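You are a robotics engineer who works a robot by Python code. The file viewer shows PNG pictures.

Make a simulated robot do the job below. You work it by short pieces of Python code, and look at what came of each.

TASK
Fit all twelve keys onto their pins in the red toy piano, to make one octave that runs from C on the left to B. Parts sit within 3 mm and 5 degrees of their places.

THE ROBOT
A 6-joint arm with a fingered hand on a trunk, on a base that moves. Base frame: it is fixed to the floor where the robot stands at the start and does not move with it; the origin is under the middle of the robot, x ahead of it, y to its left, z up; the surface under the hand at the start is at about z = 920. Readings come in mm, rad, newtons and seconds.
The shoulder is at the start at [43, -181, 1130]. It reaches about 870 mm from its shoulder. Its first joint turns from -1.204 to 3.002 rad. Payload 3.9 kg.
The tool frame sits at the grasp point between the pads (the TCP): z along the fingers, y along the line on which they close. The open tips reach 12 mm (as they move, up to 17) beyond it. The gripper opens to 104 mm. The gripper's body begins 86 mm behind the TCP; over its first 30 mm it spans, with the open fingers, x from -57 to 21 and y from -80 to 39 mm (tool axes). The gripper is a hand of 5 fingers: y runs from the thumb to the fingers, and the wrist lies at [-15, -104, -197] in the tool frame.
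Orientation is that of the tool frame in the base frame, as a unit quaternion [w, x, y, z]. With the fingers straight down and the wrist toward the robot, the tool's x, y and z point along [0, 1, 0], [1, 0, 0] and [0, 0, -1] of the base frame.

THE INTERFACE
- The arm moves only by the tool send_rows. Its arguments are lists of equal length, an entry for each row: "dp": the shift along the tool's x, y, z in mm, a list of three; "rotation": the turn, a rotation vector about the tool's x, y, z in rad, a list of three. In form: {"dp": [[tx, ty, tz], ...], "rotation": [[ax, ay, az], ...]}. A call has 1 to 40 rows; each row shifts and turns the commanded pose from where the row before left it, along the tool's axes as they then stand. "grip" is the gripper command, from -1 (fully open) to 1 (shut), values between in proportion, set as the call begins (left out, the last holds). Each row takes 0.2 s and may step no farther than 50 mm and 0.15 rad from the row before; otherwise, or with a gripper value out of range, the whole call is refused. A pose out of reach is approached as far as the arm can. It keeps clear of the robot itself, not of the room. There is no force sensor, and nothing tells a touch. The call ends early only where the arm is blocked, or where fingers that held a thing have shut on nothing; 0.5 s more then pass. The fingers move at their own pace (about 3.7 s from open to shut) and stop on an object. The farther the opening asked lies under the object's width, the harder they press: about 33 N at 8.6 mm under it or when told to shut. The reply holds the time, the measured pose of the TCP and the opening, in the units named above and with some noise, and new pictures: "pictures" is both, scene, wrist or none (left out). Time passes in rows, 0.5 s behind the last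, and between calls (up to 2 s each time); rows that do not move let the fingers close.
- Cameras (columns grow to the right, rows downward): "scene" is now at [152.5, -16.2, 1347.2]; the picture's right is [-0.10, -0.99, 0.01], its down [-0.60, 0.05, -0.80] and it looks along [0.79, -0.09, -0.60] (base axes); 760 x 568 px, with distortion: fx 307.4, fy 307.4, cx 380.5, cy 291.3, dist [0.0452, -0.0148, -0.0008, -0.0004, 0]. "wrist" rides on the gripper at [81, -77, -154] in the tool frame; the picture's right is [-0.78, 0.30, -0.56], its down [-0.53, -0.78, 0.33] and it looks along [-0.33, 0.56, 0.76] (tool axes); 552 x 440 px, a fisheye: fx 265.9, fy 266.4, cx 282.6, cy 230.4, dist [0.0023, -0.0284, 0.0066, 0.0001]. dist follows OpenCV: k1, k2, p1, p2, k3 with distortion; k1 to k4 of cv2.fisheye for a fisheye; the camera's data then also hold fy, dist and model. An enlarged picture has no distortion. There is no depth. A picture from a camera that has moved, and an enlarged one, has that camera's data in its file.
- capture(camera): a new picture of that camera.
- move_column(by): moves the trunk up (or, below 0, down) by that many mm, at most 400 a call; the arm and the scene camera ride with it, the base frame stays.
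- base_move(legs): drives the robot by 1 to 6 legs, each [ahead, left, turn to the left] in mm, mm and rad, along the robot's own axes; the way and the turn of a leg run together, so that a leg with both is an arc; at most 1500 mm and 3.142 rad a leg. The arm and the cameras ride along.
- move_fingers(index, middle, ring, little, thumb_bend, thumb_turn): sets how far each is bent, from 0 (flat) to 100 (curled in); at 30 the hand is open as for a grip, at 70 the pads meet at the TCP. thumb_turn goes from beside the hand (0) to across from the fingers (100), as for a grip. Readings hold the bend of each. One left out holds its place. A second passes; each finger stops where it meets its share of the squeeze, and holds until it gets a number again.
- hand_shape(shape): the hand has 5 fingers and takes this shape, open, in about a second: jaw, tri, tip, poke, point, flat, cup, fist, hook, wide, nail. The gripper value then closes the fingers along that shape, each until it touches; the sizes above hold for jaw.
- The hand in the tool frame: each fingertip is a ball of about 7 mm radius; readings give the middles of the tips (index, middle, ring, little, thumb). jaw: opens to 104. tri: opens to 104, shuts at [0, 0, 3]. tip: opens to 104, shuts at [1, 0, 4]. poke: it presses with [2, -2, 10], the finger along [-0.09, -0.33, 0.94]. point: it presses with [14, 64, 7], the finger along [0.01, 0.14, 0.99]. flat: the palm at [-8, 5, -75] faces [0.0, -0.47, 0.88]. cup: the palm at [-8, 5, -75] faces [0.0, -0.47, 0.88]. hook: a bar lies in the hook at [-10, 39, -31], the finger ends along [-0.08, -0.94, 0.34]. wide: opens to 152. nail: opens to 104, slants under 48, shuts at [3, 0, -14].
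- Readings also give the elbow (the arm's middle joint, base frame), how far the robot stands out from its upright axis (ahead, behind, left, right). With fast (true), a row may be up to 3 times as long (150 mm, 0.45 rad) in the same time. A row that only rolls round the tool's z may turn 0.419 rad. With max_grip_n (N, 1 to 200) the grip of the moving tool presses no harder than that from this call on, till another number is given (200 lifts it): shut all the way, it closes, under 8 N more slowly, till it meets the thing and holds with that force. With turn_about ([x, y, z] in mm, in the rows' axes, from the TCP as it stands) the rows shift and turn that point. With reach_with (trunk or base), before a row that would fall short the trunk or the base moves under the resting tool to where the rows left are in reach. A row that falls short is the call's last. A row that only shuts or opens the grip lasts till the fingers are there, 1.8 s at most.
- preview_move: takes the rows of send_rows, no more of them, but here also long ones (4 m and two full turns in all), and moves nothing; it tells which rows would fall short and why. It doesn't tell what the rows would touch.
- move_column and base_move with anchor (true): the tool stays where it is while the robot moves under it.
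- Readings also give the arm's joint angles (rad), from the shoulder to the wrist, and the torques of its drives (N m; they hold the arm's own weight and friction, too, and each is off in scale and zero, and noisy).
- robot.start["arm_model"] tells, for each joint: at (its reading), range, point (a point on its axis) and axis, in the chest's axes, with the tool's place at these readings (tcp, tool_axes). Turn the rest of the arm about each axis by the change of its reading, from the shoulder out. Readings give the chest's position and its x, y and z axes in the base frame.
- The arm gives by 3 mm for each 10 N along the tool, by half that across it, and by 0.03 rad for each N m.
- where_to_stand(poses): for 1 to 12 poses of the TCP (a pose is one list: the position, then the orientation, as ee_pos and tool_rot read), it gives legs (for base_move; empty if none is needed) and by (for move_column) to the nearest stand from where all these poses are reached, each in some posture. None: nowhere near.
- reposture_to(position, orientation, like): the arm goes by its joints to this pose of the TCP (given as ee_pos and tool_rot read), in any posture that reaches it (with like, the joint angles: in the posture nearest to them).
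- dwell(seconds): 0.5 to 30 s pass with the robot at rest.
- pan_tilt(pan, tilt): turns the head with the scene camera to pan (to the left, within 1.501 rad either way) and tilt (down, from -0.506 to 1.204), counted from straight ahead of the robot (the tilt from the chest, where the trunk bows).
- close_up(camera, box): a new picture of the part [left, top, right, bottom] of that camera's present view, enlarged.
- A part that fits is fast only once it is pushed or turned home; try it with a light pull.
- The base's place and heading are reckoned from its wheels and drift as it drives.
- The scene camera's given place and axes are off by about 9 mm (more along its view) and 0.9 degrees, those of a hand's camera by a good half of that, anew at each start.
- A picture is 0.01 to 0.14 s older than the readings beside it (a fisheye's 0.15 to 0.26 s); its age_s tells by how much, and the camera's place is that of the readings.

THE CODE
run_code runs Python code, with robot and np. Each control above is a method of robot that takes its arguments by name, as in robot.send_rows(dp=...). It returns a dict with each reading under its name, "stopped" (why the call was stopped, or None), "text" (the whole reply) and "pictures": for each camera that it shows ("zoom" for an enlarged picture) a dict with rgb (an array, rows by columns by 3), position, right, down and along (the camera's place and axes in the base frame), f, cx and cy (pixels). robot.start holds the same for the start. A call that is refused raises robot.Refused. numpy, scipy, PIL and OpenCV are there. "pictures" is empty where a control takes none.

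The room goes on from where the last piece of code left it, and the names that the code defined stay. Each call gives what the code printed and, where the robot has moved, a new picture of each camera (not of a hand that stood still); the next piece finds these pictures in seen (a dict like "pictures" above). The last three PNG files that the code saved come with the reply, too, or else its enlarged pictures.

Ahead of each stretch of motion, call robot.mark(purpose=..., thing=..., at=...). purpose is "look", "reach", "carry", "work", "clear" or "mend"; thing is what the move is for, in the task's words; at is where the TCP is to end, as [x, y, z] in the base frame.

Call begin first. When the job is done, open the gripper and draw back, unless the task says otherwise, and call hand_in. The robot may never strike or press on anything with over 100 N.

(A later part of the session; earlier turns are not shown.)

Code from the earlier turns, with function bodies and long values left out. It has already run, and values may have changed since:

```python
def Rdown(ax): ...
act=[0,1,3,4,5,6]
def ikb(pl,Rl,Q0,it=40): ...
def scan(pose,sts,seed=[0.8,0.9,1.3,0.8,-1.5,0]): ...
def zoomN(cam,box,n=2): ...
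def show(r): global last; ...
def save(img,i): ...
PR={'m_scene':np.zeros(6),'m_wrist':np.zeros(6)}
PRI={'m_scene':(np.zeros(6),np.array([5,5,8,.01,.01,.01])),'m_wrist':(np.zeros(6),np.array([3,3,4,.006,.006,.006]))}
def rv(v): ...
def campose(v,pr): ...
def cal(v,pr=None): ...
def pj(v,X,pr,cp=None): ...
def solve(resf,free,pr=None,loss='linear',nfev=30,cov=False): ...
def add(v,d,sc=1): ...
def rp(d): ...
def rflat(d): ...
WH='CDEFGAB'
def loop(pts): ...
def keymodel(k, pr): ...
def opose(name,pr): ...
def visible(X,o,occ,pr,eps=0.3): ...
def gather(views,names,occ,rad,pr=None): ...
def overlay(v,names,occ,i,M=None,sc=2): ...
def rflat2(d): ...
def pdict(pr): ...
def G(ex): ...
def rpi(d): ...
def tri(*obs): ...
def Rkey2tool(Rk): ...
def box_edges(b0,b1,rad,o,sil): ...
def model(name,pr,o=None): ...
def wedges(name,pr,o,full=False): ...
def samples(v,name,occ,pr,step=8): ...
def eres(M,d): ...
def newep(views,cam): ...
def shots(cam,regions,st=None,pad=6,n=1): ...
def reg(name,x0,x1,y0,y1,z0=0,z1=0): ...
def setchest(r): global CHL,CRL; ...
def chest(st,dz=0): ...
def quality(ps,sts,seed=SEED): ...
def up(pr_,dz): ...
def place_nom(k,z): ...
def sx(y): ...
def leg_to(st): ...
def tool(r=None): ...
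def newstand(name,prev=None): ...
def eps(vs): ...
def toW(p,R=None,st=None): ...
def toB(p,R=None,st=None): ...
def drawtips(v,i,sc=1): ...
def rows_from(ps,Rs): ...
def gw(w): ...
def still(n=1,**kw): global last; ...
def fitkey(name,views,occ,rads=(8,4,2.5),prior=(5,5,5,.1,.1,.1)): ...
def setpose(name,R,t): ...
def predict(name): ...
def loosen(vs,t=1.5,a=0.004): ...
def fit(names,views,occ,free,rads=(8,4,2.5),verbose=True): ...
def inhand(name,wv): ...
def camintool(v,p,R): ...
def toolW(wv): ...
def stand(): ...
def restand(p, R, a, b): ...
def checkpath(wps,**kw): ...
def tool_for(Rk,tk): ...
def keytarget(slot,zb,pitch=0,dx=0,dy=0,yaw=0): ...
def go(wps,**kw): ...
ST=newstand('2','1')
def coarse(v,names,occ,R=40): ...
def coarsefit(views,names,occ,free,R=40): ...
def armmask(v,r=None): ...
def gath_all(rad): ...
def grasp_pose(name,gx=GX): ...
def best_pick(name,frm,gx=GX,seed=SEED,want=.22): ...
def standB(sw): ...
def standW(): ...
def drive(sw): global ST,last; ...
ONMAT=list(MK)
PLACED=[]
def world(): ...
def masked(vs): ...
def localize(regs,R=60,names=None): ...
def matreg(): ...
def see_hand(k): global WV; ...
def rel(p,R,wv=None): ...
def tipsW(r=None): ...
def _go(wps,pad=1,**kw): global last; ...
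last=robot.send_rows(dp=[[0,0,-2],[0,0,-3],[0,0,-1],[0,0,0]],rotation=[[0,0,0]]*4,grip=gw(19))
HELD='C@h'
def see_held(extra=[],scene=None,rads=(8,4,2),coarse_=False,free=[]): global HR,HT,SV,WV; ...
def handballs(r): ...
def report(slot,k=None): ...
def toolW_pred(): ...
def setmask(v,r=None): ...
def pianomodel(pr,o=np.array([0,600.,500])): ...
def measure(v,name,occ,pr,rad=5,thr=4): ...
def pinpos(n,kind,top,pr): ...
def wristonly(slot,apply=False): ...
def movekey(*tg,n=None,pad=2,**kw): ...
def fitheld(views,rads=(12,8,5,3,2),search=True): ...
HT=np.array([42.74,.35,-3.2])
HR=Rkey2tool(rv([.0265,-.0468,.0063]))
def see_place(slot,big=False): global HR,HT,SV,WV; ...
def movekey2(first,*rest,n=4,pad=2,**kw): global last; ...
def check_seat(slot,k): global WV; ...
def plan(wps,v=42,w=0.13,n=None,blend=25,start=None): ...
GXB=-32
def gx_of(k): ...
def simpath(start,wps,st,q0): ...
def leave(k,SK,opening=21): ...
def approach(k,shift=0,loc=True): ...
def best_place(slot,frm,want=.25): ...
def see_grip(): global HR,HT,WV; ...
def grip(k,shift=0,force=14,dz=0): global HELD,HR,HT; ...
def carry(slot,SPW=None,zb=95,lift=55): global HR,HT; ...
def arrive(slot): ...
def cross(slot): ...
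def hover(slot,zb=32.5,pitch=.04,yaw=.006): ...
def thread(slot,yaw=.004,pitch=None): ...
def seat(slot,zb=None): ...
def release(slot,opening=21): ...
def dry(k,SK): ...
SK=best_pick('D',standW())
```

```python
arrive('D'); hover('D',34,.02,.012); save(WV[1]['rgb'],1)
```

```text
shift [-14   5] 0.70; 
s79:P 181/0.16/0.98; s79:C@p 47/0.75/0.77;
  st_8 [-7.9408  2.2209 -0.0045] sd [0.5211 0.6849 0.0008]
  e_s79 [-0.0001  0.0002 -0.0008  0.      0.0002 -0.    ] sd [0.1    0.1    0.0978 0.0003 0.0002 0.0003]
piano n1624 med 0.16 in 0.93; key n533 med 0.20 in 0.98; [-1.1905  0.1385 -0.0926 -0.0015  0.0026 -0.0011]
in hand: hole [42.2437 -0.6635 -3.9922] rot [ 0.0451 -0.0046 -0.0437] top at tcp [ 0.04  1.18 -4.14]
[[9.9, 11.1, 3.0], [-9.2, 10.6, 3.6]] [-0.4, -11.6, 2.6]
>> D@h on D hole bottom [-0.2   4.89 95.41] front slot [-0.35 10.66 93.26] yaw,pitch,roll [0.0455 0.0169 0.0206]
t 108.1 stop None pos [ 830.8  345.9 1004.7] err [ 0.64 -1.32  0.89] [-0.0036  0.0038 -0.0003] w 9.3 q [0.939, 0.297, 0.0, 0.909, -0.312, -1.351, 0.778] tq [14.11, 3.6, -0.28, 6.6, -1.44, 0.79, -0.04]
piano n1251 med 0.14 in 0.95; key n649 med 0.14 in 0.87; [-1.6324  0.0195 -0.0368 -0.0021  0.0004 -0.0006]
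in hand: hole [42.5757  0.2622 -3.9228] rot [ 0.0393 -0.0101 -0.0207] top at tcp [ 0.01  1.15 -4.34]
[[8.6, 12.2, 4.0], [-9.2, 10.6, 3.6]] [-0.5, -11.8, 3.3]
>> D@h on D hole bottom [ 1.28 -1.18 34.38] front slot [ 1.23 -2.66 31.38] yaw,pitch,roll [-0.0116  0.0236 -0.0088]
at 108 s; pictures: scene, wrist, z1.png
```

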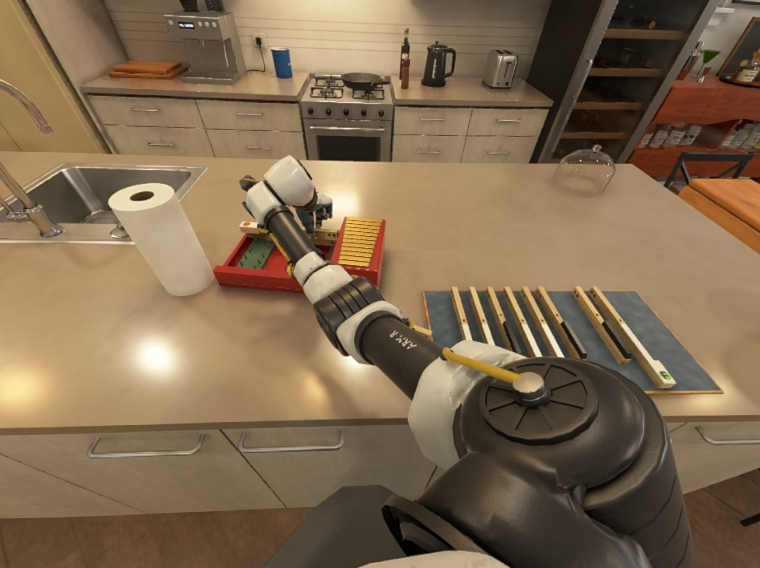

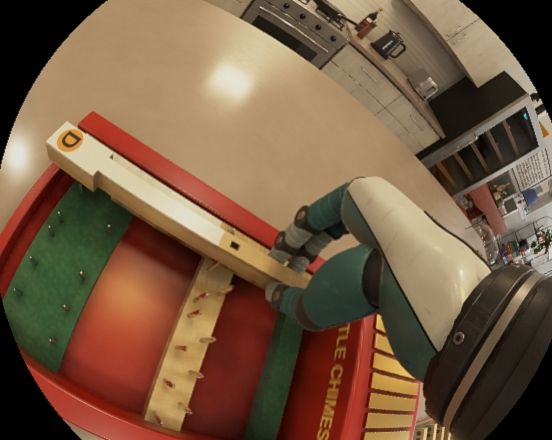

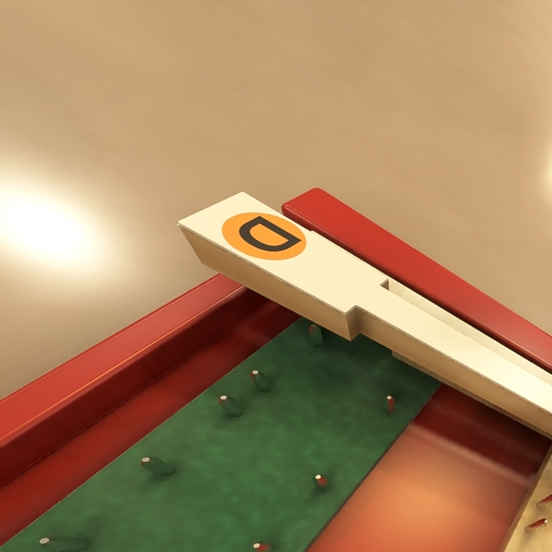

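```python
def refresh(views,names):
    for k in names: PRI['o_'+k]=(PR['o_'+k].copy(),np.array([1,.3,.1,.003,.001,.01]))
    oc=world()+([HELD] if HELD.replace('@h','@p') not in PLACED else [])
    fit(['P']+PLACED,views,oc,eps(views)+['o_'+k for k in names],rads=(6,3,2),verbose=False)
SLOT={'C@p':'C','b4@p':'C#'}
sv=cross('D'); refresh(WV+sv,PLACED[-2:]); [report(SLOT[k],k) for k in PLACED[-2:]]
def threadw(slot,yaw=.012):
    movekey2(keytarget(slot,32.5,.015,dx=.2,yaw=yaw),keytarget(slot,23.5,.012,dx=.2,yaw=yaw),n=3)
    hb,fb,e=see_place(slot); assert hb[2]<26 and abs(hb[1])<1.1 and abs(e[1]-.012)<.025 and abs(fb[1])<7,'not threaded'
threadw('D')
```

```text
with scene: >> D@h on D hole bottom [ 1.3  -1.28 34.17] front slot [ 1.26 -2.64 31.39] yaw,pitch,roll [-0.0107  0.0219 -0.0087]
>> C@p on C hole bottom [-0.8   0.51  0.32] front slot [-0.8  -0.19  0.04] yaw,pitch,roll [-0.0055  0.0022  0.0061]
>> b4@p on C# hole bottom [-0.65 -0.27  0.39] front slot [-0.65 -0.18  0.62] yaw,pitch,roll [ 0.0009 -0.0023  0.0046]
t 109.6 stop None err [-1.25  0.88 -0.04] [ 0.0042 -0.006   0.0033] w 9.3 tq [13.85, 4.48, -0.26, 7.11, -1.51, 0.73, 0.01]
piano n1213 med 0.15 in 0.98; key n631 med 0.13 in 1.00; [-1.1851  2.1929  0.5849 -0.0021  0.0013 -0.0008]
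in hand: hole [42.9496  1.0978 -4.0282] rot [ 0.0382 -0.0045  0.0021] top at tcp [ 0.    1.01 -4.22]
[[8.6, 12.2, 4.0], [-9.2, 10.6, 3.6]] [0.5, -11.2, 2.4]
>> D@h on D hole bottom [ 0.57 -0.43 23.35] front slot [ 0.55 -2.04 22.06] yaw,pitch,roll [-0.0126  0.0102  0.0015]
at 110 s; pictures: scene, wrist, 455_zoom.png, 456_zoom.png, 457_zoom.png
```

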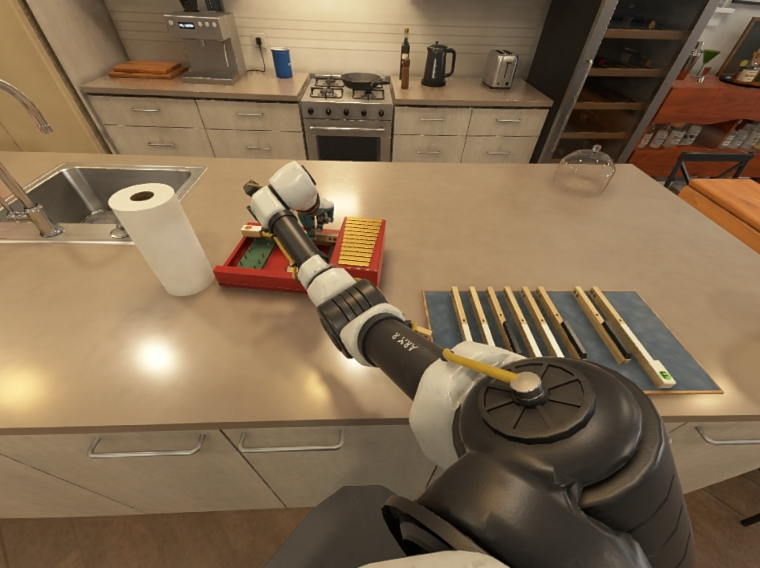

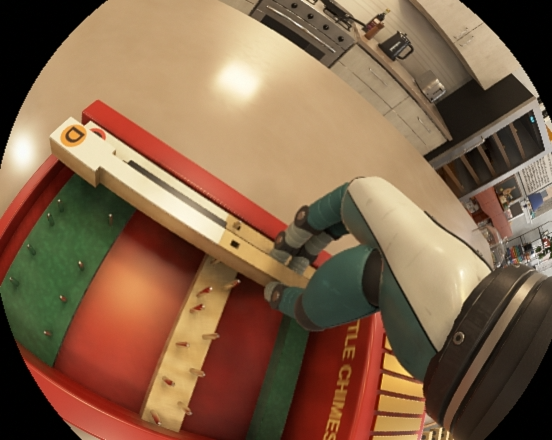

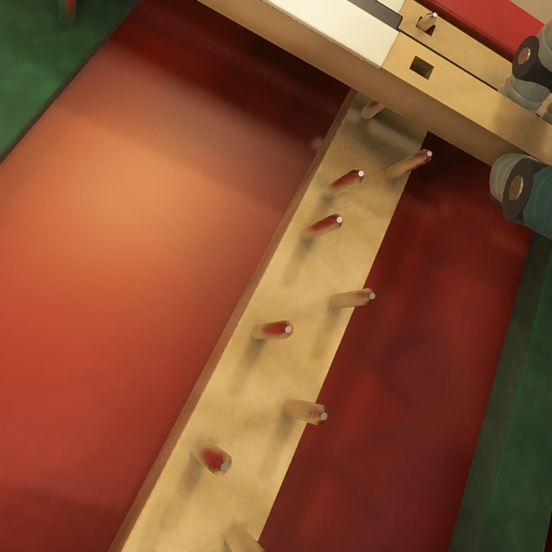

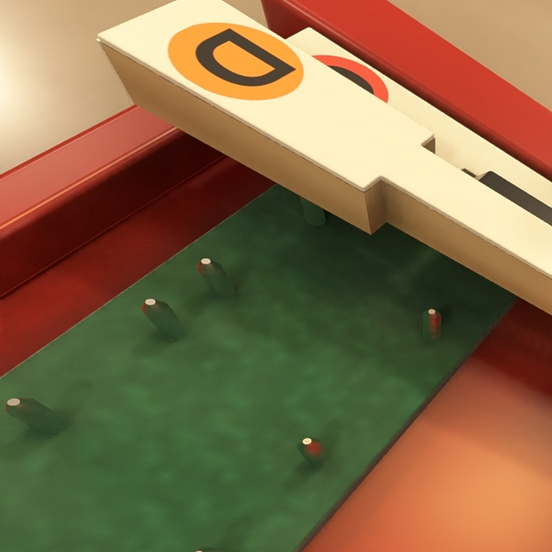

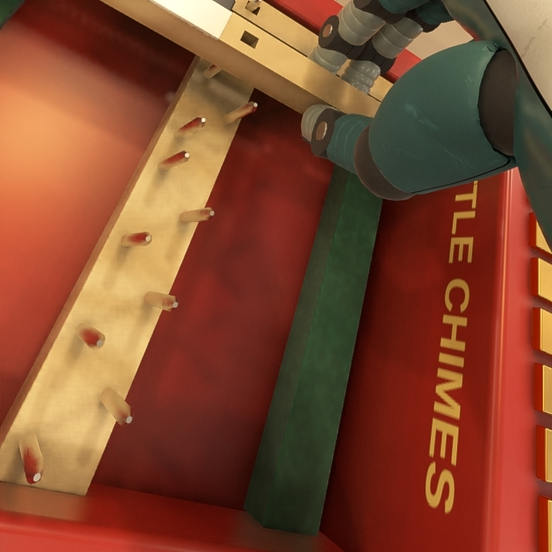

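```python
def dip(slot,yaw=.013):
    movekey2(keytarget(slot,23.3,.012,dx=.1,yaw=yaw),keytarget(slot,20.5,.068,dx=-.1,yaw=yaw*.7),n=2)
    hb,fb,e=see_place(slot); assert hb[2]<23 and fb[2]<15 and abs(fb[1])<5,'not dipped'
dip('D')
```

```text
t 110.9 stop None err [0.39 0.78 0.11] [-0.0048  0.0055 -0.0038] w 9.0 tq [14.14, 4.1, -0.54, 7.35, -1.5, 0.92, 0.03]
piano n1263 med 0.14 in 0.96; key n621 med 0.14 in 0.97; [-1.4621  2.5058  0.0161 -0.0014  0.0024 -0.0004]
in hand: hole [43.1024  1.0718 -3.1451] rot [ 0.0407 -0.0221  0.0009] top at tcp [ 0.01  1.05 -4.1 ]
[[8.6, 12.2, 4.0], [-9.2, 10.6, 3.6]] [0.9, -11.9, 2.3]
>> D@h on D hole bottom [ 0.66 -0.48 19.85] front slot [0.25 1.3  9.8 ] yaw,pitch,roll [ 0.0141  0.0792 -0.0021]
at 111 s; pictures: scene, wrist, 463_zoom.png, 464_zoom.png, 465_zoom.png
```

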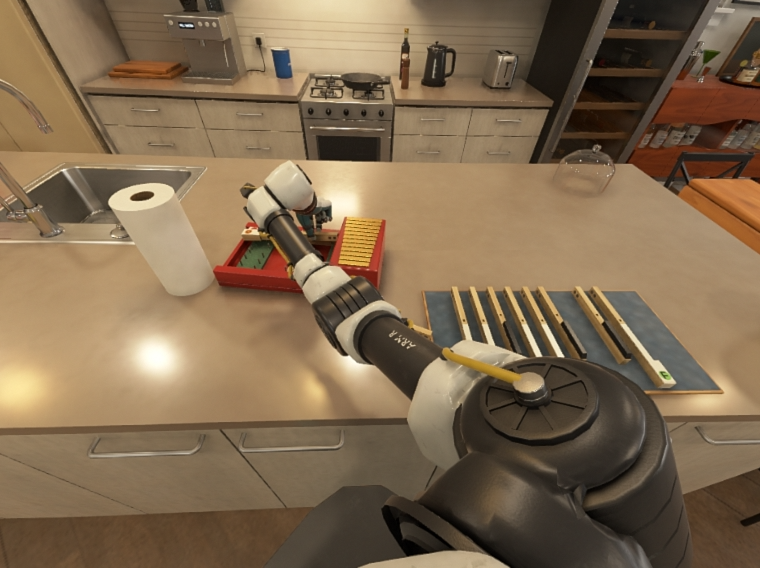

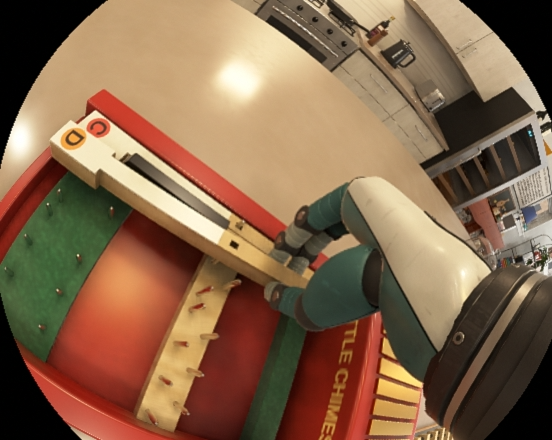

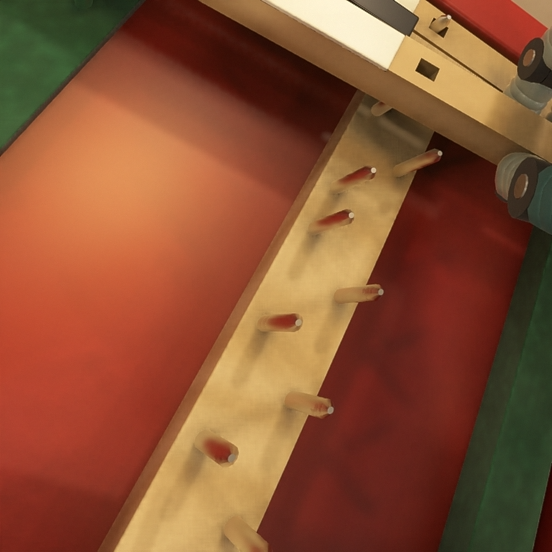

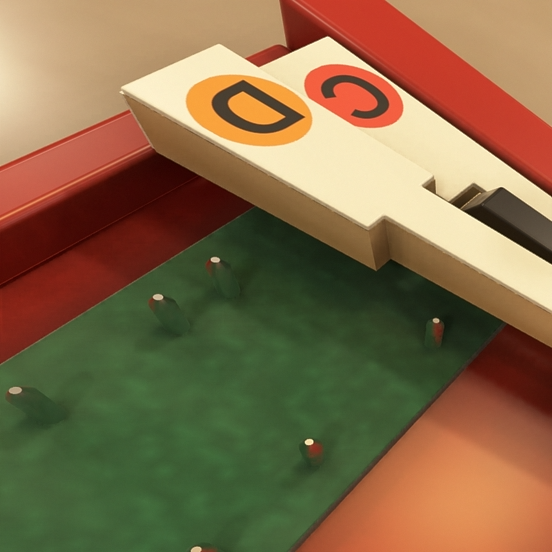

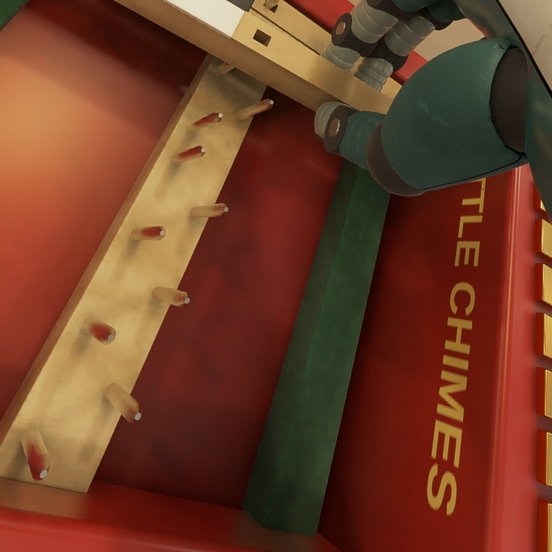

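```python
def seat(slot,zb=None,yaw=0):
    b='#' in slot; pitch=.115 if b else .095; top=(HT+HR@[-HT[0],0,0])[2]
    zb=zb or float(np.clip(20.9+12.3-max(top,-6.2)-19.9-HT[0]*pitch,14,16)); print('zb',zb)
    movekey2(keytarget(slot,19.7,pitch-.025,dx=-.4 if b else -.2,yaw=yaw),keytarget(slot,zb,pitch,dx=-.5 if b else -.3,yaw=yaw),n=2)
    hb,fb,e=see_place(slot); assert hb[2]<18 and abs(fb[1])<1.1 and fb[2]<5.5,'front pin not in'
seat('D'); release('D',20); SLOT['D@p']='D'
```

```text
zb 14.0
t 112.2 stop None err [-0.66 -1.48 -1.  ] [ 0.     -0.0027  0.0017] w 8.2 tq [14.59, 3.54, -0.39, 6.55, -1.55, 0.77, -0.03]
piano n1380 med 0.14 in 0.96; key n671 med 0.17 in 0.98; [-0.9955  1.6993  0.5732 -0.0028 -0.0005  0.0005]
in hand: hole [42.8119  1.2846 -4.1428] rot [0.0203 0.006  0.0073] top at tcp [ 0.    0.97 -3.89]
[[8.6, 12.2, 4.0], [-9.2, 10.6, 3.6]] [0.0, -10.9, 2.2]
>> D@h on D hole bottom [-1.28 -0.23 15.89] front slot [-1.57 -1.36  7.25] yaw,pitch,roll [-0.0089  0.0681 -0.0199]
Traceback (most recent call last):
  File "code70", line 7, in <module>
    seat('D'); release('D',20); SLOT['D@p']='D'
    ~~~~^^^^^
  File "code70", line 6, in seat
    hb,fb,e=see_place(slot); assert hb[2]<18 and abs(fb[1])<1.1 and fb[2]<5.5,'front pin not in'
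                                    ^^^^^^^^^^^^^^^^^^^^^^^^^^^^^^^^^^^^^^^^^
AssertionError: front pin not in
at 112 s; pictures: scene, wrist, 471_zoom.png, 472_zoom.png, 473_zoom.png
```

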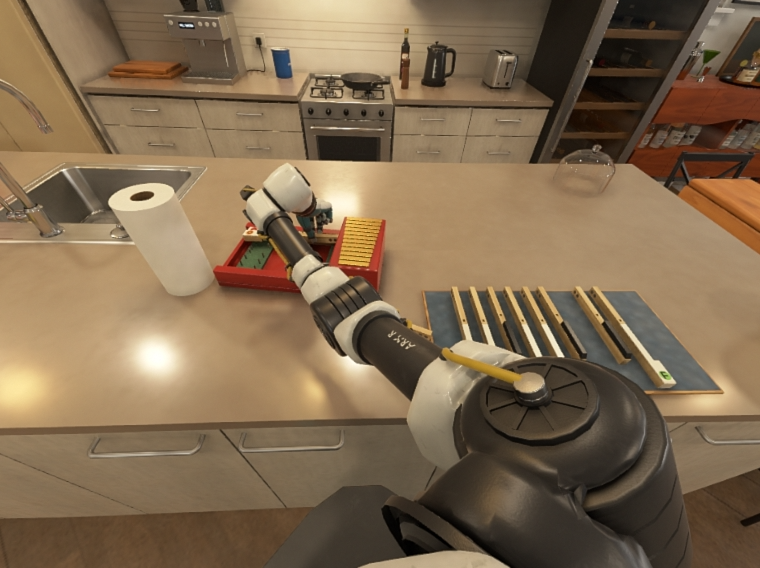

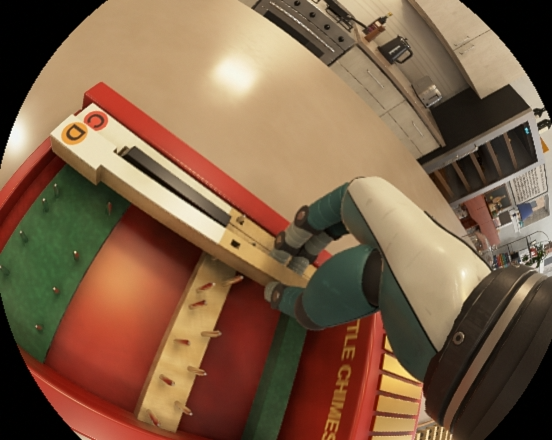

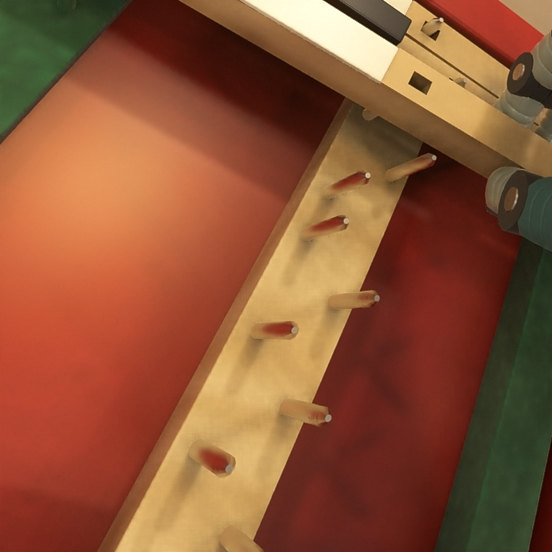

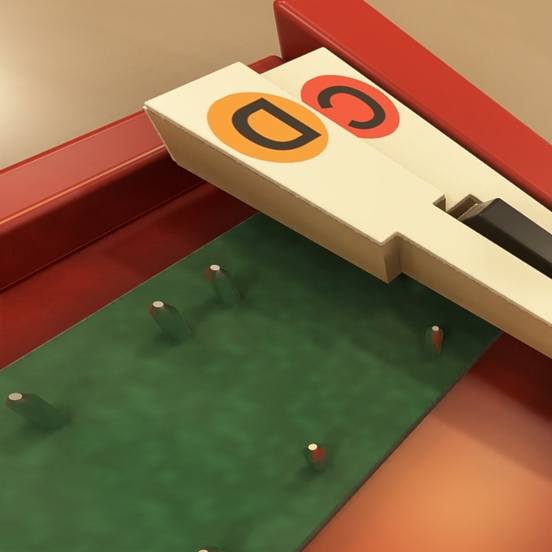

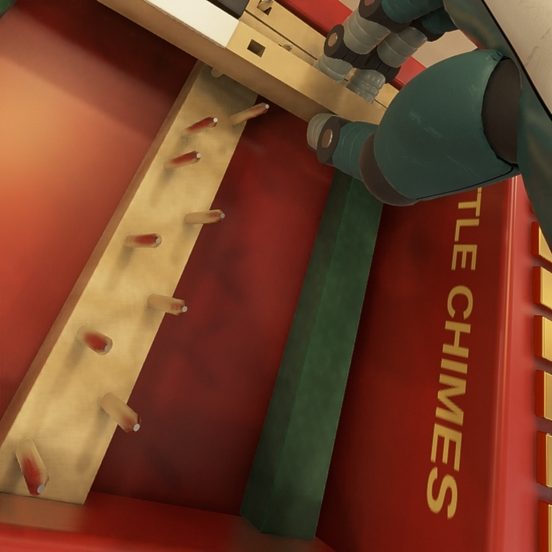

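```python
def nudge(slot,d=(0,0,0),yaw=0,pitch=0,roll=0,n=2):
    RP,tP=opose('P',PR); Rk,tk=opose(HELD,PR); c=tk-Rk@[0,0,15]; pt,Rt=toolW(WV); D=RP@rv([roll,pitch,yaw])@RP.T
    go([rel(c+D@(pt-c)+RP@np.array(d,float),D@Rt)],n=n,pad=2); return see_place(slot)
nudge('D',(1.1,0,0),yaw=.005);
```

```text
t 113.1 stop None pos [829.9 344.7 985.8] err [ 1.09 -1.03 -1.  ] [ 0.0016  0.0012 -0.0035] w 8.2 q [0.953, 0.284, 0.0, 0.829, -0.34, -1.314, 0.737] tq [14.42, 4.16, -0.27, 7.24, -1.46, 0.69, -0.02]
piano n1442 med 0.16 in 0.95; key n672 med 0.16 in 0.98; [-0.2242  1.8591  0.2732 -0.002   0.0006 -0.0018]
in hand: hole [42.9149  1.287  -3.05  ] rot [ 0.0224 -0.0157  0.0053] top at tcp [ 0.01  1.07 -3.73]
[[8.6, 12.2, 4.0], [-9.2, 10.6, 3.6]] [0.0, -10.9, 2.2]
>> D@h on D hole bottom [-0.13 -0.55 13.38] front slot [-0.64 -0.37  1.9 ] yaw,pitch,roll [ 0.0014  0.0905 -0.0157]
at 113 s; pictures: scene, wrist, 479_zoom.png, 480_zoom.png, 481_zoom.png
```

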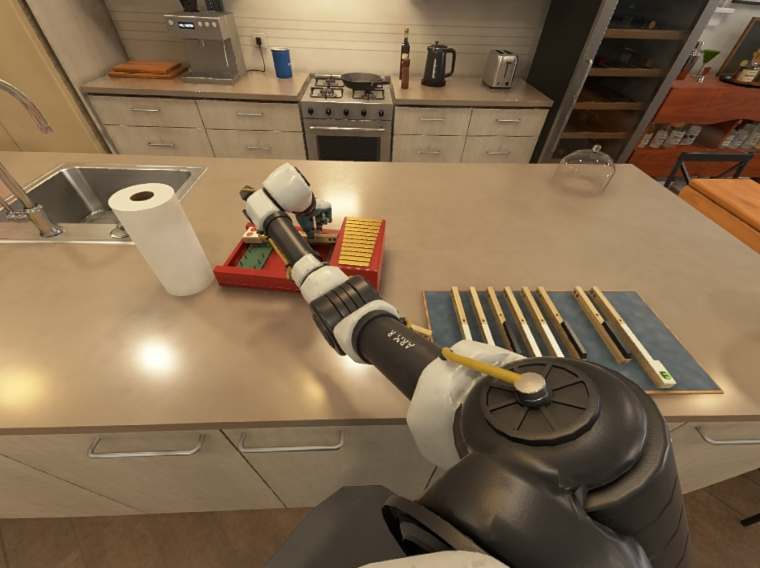

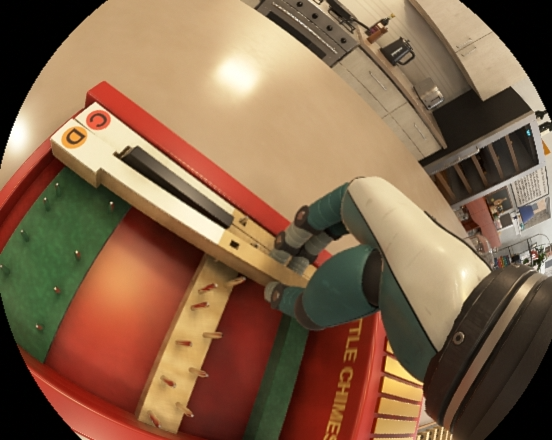

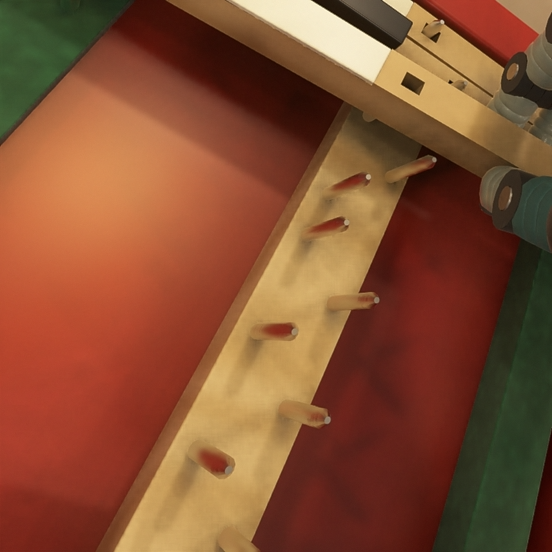

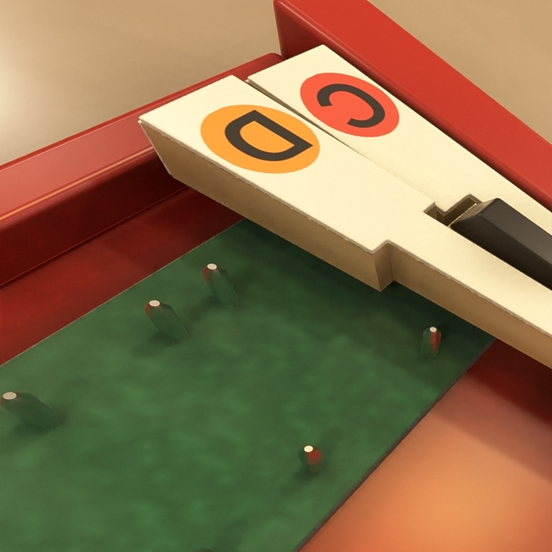

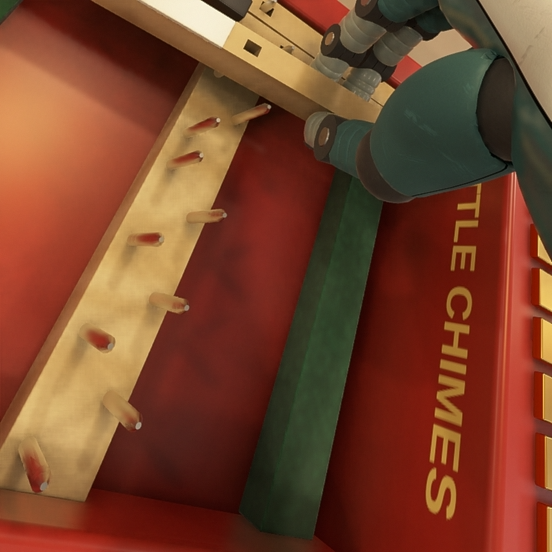

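```python
_rel=release
def release(slot,opening=20):
    _rel(slot,opening); SLOT[PLACED[-1]]=slot; refresh(WV,PLACED[-3:-1])
release('D')
NAME='black key for D sharp'
SK=best_pick('b3',standW(),GXB); dry('b3',SK)
leave('b3',SK); approach('b3',0)
overlay(WV[0],ONMAT,world(),2,sc=1)
```

```text
t 114.7 None [830.0, 344.4, 986.2] w 19.5 [[8.9, 17.1, 3.8], [-8.6, 17.5, 4.3], [-24.2, -8.5, -57.9], [-37.2, -8.5, -62.2], [0.1, -16.5, 3.8]] [63.0, 63.0, 96.0, 96.0, 63.0, 100.0]
w87:D@p 166/0.14/0.99; w87:D@p 161/0.23/0.98; w87:D@p 107/0.10/0.99; w87:D@p 72/0.06/1.00;
  o_D@p [830.934  384.4797 973.5116   1.379    0.0014   0.0061] sd [0.1768 0.1373 0.3698 0.0019 0.0035 0.0021]
>> D@p on D hole bottom [-0.99 -0.35  0.08] front slot [-0.99 -0.24 -0.05] yaw,pitch,roll [0.0009 0.001  0.0058]
stand [13.3  50.    0.32] quality 0.23 [   0.42    0.99    1.25    1.56   -1.68   -1.36   47.13 1128.5 ]
after drive [ 773.5287 -202.3522 1055.    ] err 0.0 margin 0.28 step 0.15
t 116.0 stop None pos [ 829.2  346.5 1055.7] err [-0.8  2.1  0.7] [ 0.001  -0.0044 -0.0013] w 19.7 q [1.033, 0.318, 0.0, 0.932, -0.246, -1.47, 0.674] tq [14.69, 3.85, -0.28, 6.12, -1.27, 0.61, -0.05]
t 118.8 drive None [12.705 57.029  0.319] want [13.3  50.    0.32]
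shift [17 -6] 0.60; shift [8 0] 0.83; 
s88:b5 125/0.37/0.90; s88:P 318/0.13/0.97; s88:C@p 73/0.29/0.77; s88:b4@p 103/0.30/0.83; s88:D@p 113/0.09/1.00; s88:A 154/0.17/0.86; s88:G 160/0.20/1.00; s88:b1 117/0.09/0.95;
  st_9 [-6.3918  1.2988  0.0052] sd [0.1662 0.2006 0.0003]
  e_s88 [ 0.0002 -0.0001  0.0624 -0.0002 -0.0002  0.    ] sd [0.1    0.1    0.0905 0.0002 0.0002 0.0003]
rows 21 max err 0.0 min margin 0.30 max step 0.15 min elbow z 1092 | every row is in reach fingertips at the last pose, as now bent (base frame): [[565.0, -291.0, 962.0], [582.0, -293.0, 962.0], [597.0, -317.0, 1022.0], [609.0, -319.0, 1028.0], [571.0, -326.0, 963.0]]
t 123.5 stop None pos [ 571.2 -309.   966.2] err [-1.07  0.22  0.15] [ 0.0023  0.0018 -0.0043] w 19.7 q [0.391, 1.072, 0.0, 1.311, 1.635, -1.676, -1.306] tq [7.02, 12.54, -0.05, 3.88, 0.03, 0.34, 0.01]
w89:F 175/0.16/0.97; w89:b2 38/0.27/1.00; w89:b3 179/0.39/0.96; w89:F 186/0.18/1.00; w89:b2 71/0.39/0.86; w89:b3 180/0.39/0.96; s90:E 114/0.23/1.00; s90:F 191/0.67/0.60; s90:b2 196/0.48/0.98; s90:b3 152/0.38/1.00;
  e_s90 [ 0.0394  0.0987  0.0601 -0.0001 -0.0004  0.0004] sd [0.0905 0.0884 0.092  0.0002 0.0002 0.0002]
  e_w89 [-1.227  -1.3784 -0.6568  0.0019 -0.0065 -0.0074] sd [0.2153 0.1148 0.1269 0.0007 0.0011 0.0003]
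  o_b3 [ 535.7687 -303.2397  947.6535    3.0726   -0.0003   -0.0003] sd [0.0783 0.0396 0.0544 0.0006 0.0003 0.0003]
in hand: hole [31.1164  2.1331 20.1378] rot [-0.0001  0.005   0.0005] top at tcp [ 0.    2.12 20.29]
true [ 566.5716 -307.494   967.9363] read [ 566.4044 -304.7323  966.2   ] [[8.9, 17.1, 3.8], [-8.6, 17.5, 4.3], [-25.0, -6.8, -56.3], [-37.2, -8.5, -62.2], [0.1, -16.5, 3.8]]
at 124 s; pictures: scene, wrist, z1.png, z2.png
```

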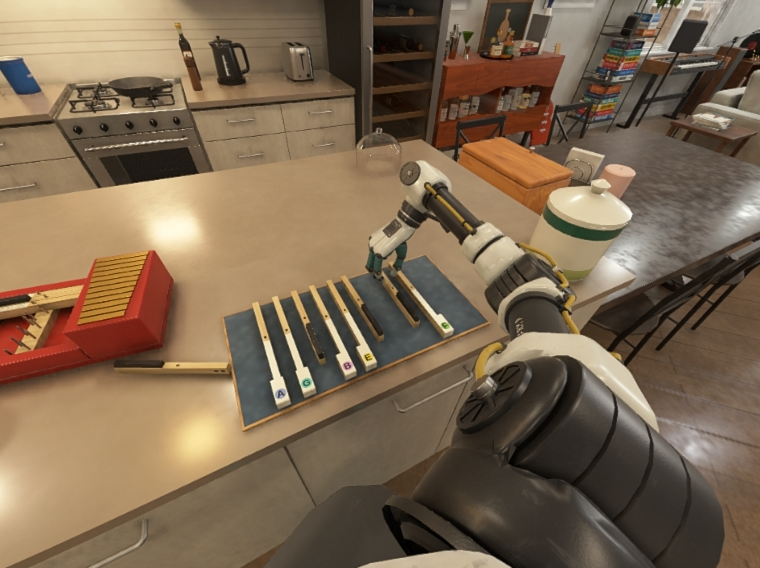

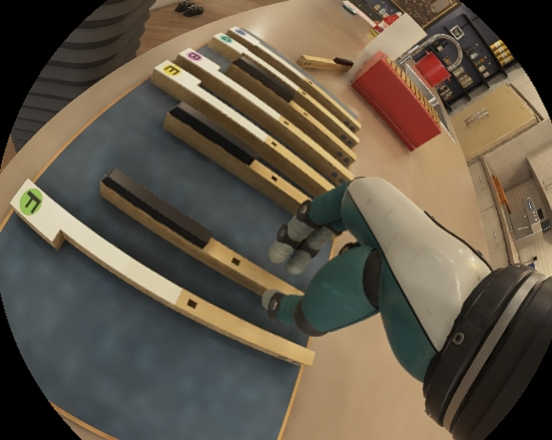

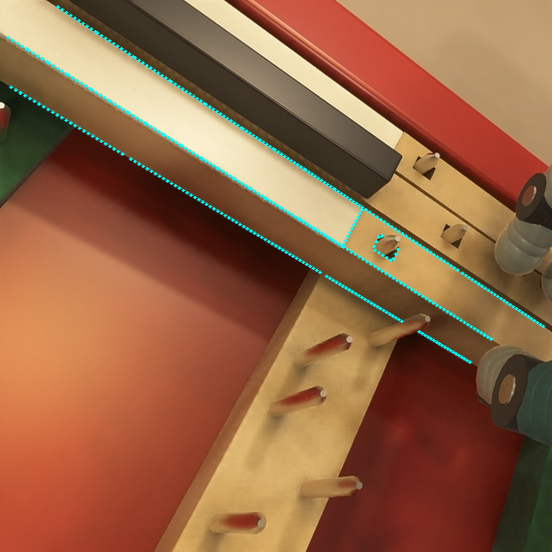

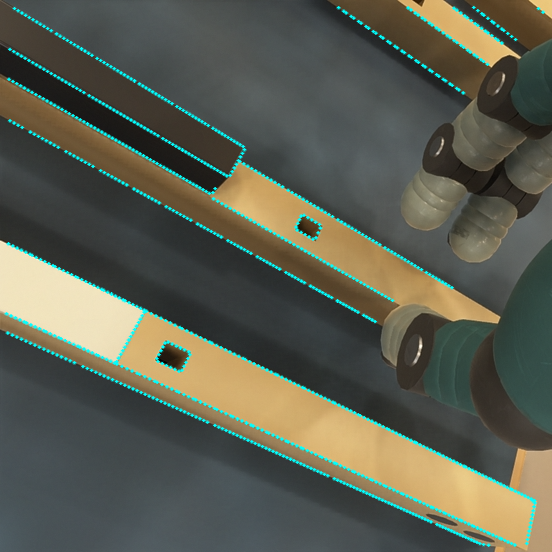

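```python
def see_hand(k):
    global WV
    WV=masked(shots('wrist',[reg(k,-60,40,-45,45),reg(k,30,150 if k in WH else 120,-25,35)]+([reg('P',-230,-150,-100,100,0,60)] if k!='b5' else []),ST)); loosen(WV,2,.003)
    sv=masked(shots('scene',[reg(k,-100,150,-50,50)],ST))
    near=[a for a in ONMAT if np.linalg.norm(PR['o_'+a][:2]-PR['o_'+k][:2])<100]
    for a in near:
        o=PR['o_'+a].copy(); o[4:]=0
        if a!='b5': o[2]=947.95
        PRI['o_'+a]=(o,np.array([1,1,.05 if a!='b5' else 1,.01,2e-4,2e-4]))
    M=fit(ONMAT+['P'],WV+sv,world(),eps(WV+sv)+['o_'+a for a in near],rads=(10,6,3,2),verbose=False)
    e=np.abs(eres([m for m in M if m[1]==k],PR)); print('fit n%d med %.2f in %.2f'%(len(e),np.median(e),np.mean(e<1)),PR[eps(WV)[0]],{a:PR['o_'+a][[0,1,2,3]].round(3).tolist() for a in near}); assert np.mean(e<1)>.85
    return inhand(k,WV)
see_hand('b3'); print(toolW(WV)[0])
```

```text
fit n519 med 0.21 in 0.97 [-0.1686 -0.5292 -0.8264 -0.0001 -0.0014 -0.0004] {'F': [516.66, -345.092, 947.912, 3.082], 'b2': [541.397, -211.506, 947.96, 3.099], 'b3': [535.365, -302.85, 948.005, 3.076]}
in hand: hole [31.1272  1.643  19.1851] rot [-0.0022 -0.0002  0.0039] top at tcp [ 0.    1.52 19.18]
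[ 566.339  -306.363   967.1862]
at 124 s; pictures: 504_zoom.png, 505_zoom.png, 507_zoom.png
```

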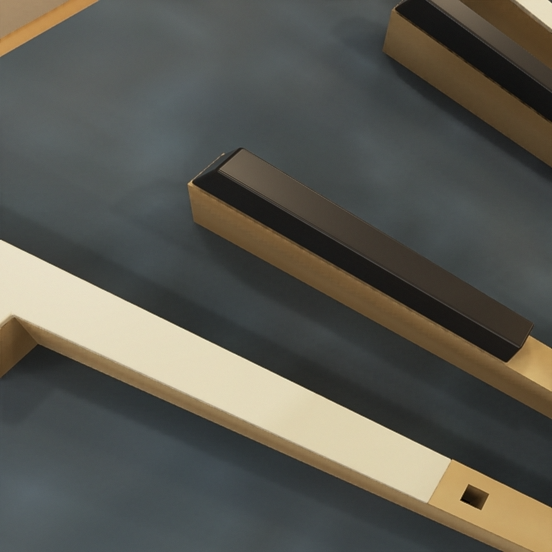

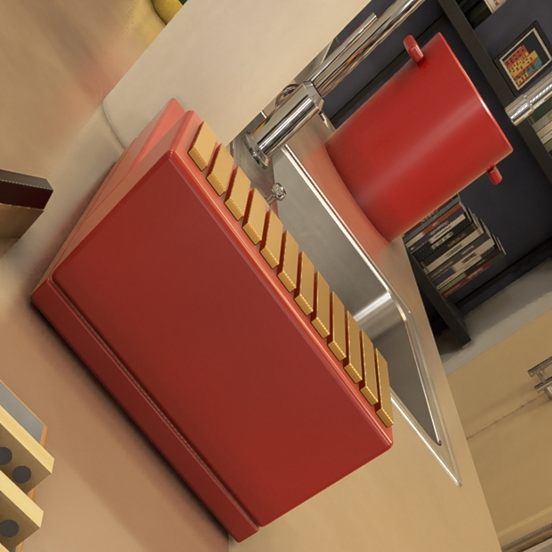

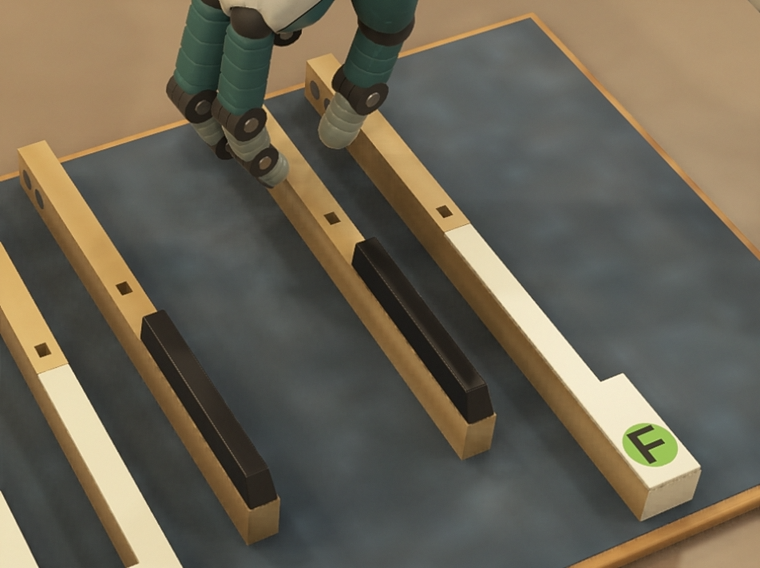

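```python
grip('b3',0,force=15); carry('D#',best_place('D#',standW(),want=.3)); save(last['pictures']['scene']['rgb'][::4,::4],1)
```

```text
t 124.7 stop None pos [ 572.6 -308.3  941.7] err [ 0.48 -0.72  0.38] [ 0.0002  0.0002 -0.0039] w 19.7 q [0.387, 1.023, 0.0, 1.272, 1.587, -1.662, -1.346] tq [7.88, 12.64, -0.29, 3.75, -0.06, 0.22, -0.03]
t 126.2 None [572.7, -308.5, 941.9] w 7.5 [[8.9, 11.7, 3.7], [-8.2, 10.8, 4.4], [-25.0, -7.2, -61.8], [-35.1, -7.6, -66.6], [0.4, -10.9, 2.2]] [67.0, 67.0, 99.0, 100.0, 67.0, 100.0]
w93:b3@h 188/0.34/0.80; w93:b3@h 164/0.32/0.93;
  o_b3@h [ 535.3621 -300.4099  949.5134    3.0338    0.0109    0.039 ] sd [0.1007 0.1938 0.3687 0.0023 0.0042 0.0022]
in hand: hole [32.5353  2.3734 -7.3625] rot [ 0.0366 -0.0088  0.0466] top at tcp [ 0.04  0.86 -7.68]
stand [ 25.84 240.     0.72] quality 0.31 [   0.98    0.21    0.77   -0.39   -1.28    0.71   61.36 1123.31]
rows 21 max err 0.0 min margin 0.31 max step 0.16 min elbow z 1080 | every row is in reach fingertips at the last pose, as now bent (base frame): [[795.0, -154.0, 1060.0], [785.0, -167.0, 1060.0], [759.0, -169.0, 1125.0], [753.0, -178.0, 1130.0], [771.0, -148.0, 1060.0]]
t 131.1 stop None pos [ 780.4 -154.1 1062.9] err [ 1.57 -1.21  0.69] [-0.0033  0.0085  0.0034] w 7.4 q [1.035, 0.227, 0.0, 0.958, -0.33, -1.471, 0.693] tq [14.55, 2.07, -0.41, 6.31, -1.46, 0.95, 0.0]
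t 133.2 drive None [ 24.971 239.665   0.721] want [ 25.84 240.     0.72]
at 133 s; pictures: scene, wrist, z1.png
```

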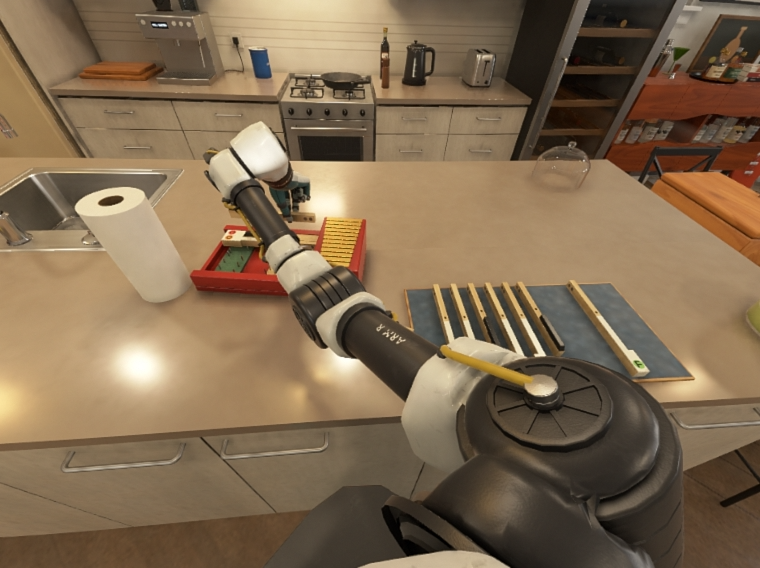

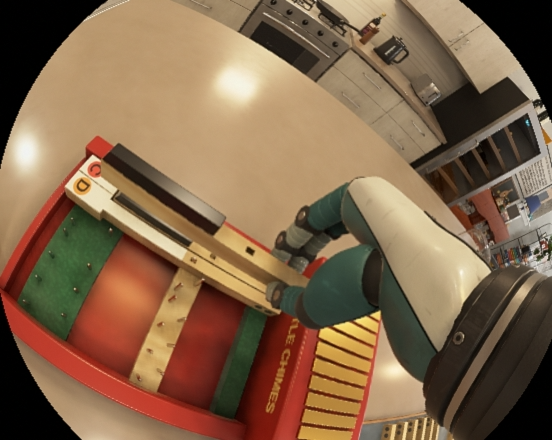

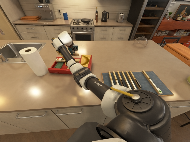

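```python
arrive('D#'); hover('D#',33,.03,.006); cross('D#'); overlay(WV[0],[HELD]+world(),[HELD]+world(),1,sc=2)
```

```text
shift [-15   4] 0.72; 
s94:P 148/0.15/0.98; s94:D@p 49/0.16/0.92;
  st_10 [-7.8594  1.7081 -0.0023] sd [0.5614 0.8116 0.001 ]
  e_s94 [-0.0001  0.      0.0016  0.      0.0001 -0.    ] sd [0.1    0.1    0.0979 0.0003 0.0002 0.0003]
piano n2065 med 0.15 in 0.96; key n446 med 0.16 in 0.95; [ 0.2076 -1.5061 -0.4662 -0.0018  0.0031 -0.0005]
in hand: hole [32.1976  1.6458 -6.4599] rot [ 0.0275 -0.0132  0.0242] top at tcp [ 0.01  0.87 -6.9 ]
[[8.0, 11.7, 4.3], [-8.2, 10.8, 4.4]] [0.4, -10.9, 2.2]
>> b3@h on D# hole bottom [-3.31 -1.82 96.28] front slot [-3.37 -4.7  94.17] yaw,pitch,roll [-0.0282  0.0206 -0.0008]
t 135.3 stop None pos [ 815.5  342.6 1001.2] err [ 1.2  -1.27  1.07] [ 0.0026 -0.0014  0.0058] w 7.4 q [0.962, 0.216, 0.0, 0.892, -0.328, -1.344, 0.721] tq [14.58, 2.38, -0.5, 6.69, -1.39, 0.79, -0.01]
piano n1741 med 0.20 in 0.96; key n599 med 0.16 in 0.94; [-1.4194  0.8796 -0.1249 -0.0009  0.0007  0.0007]
in hand: hole [32.2302  1.5539 -6.5486] rot [ 0.0286 -0.0122  0.0241] top at tcp [ 0.01  0.78 -6.95]
[[8.0, 11.7, 4.3], [-8.2, 10.8, 4.4]] [0.4, -10.9, 2.2]
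>> b3@h on D# hole bottom [ 1.28  0.58 33.39] front slot [ 1.23  0.95 30.22] yaw,pitch,roll [0.0037 0.0311 0.0013]
with scene: >> b3@h on D# hole bottom [ 1.33  0.35 32.92] front slot [ 1.29  0.99 30.25] yaw,pitch,roll [0.0062 0.0262 0.0024]
at 135 s; pictures: scene, wrist, z1.png
```

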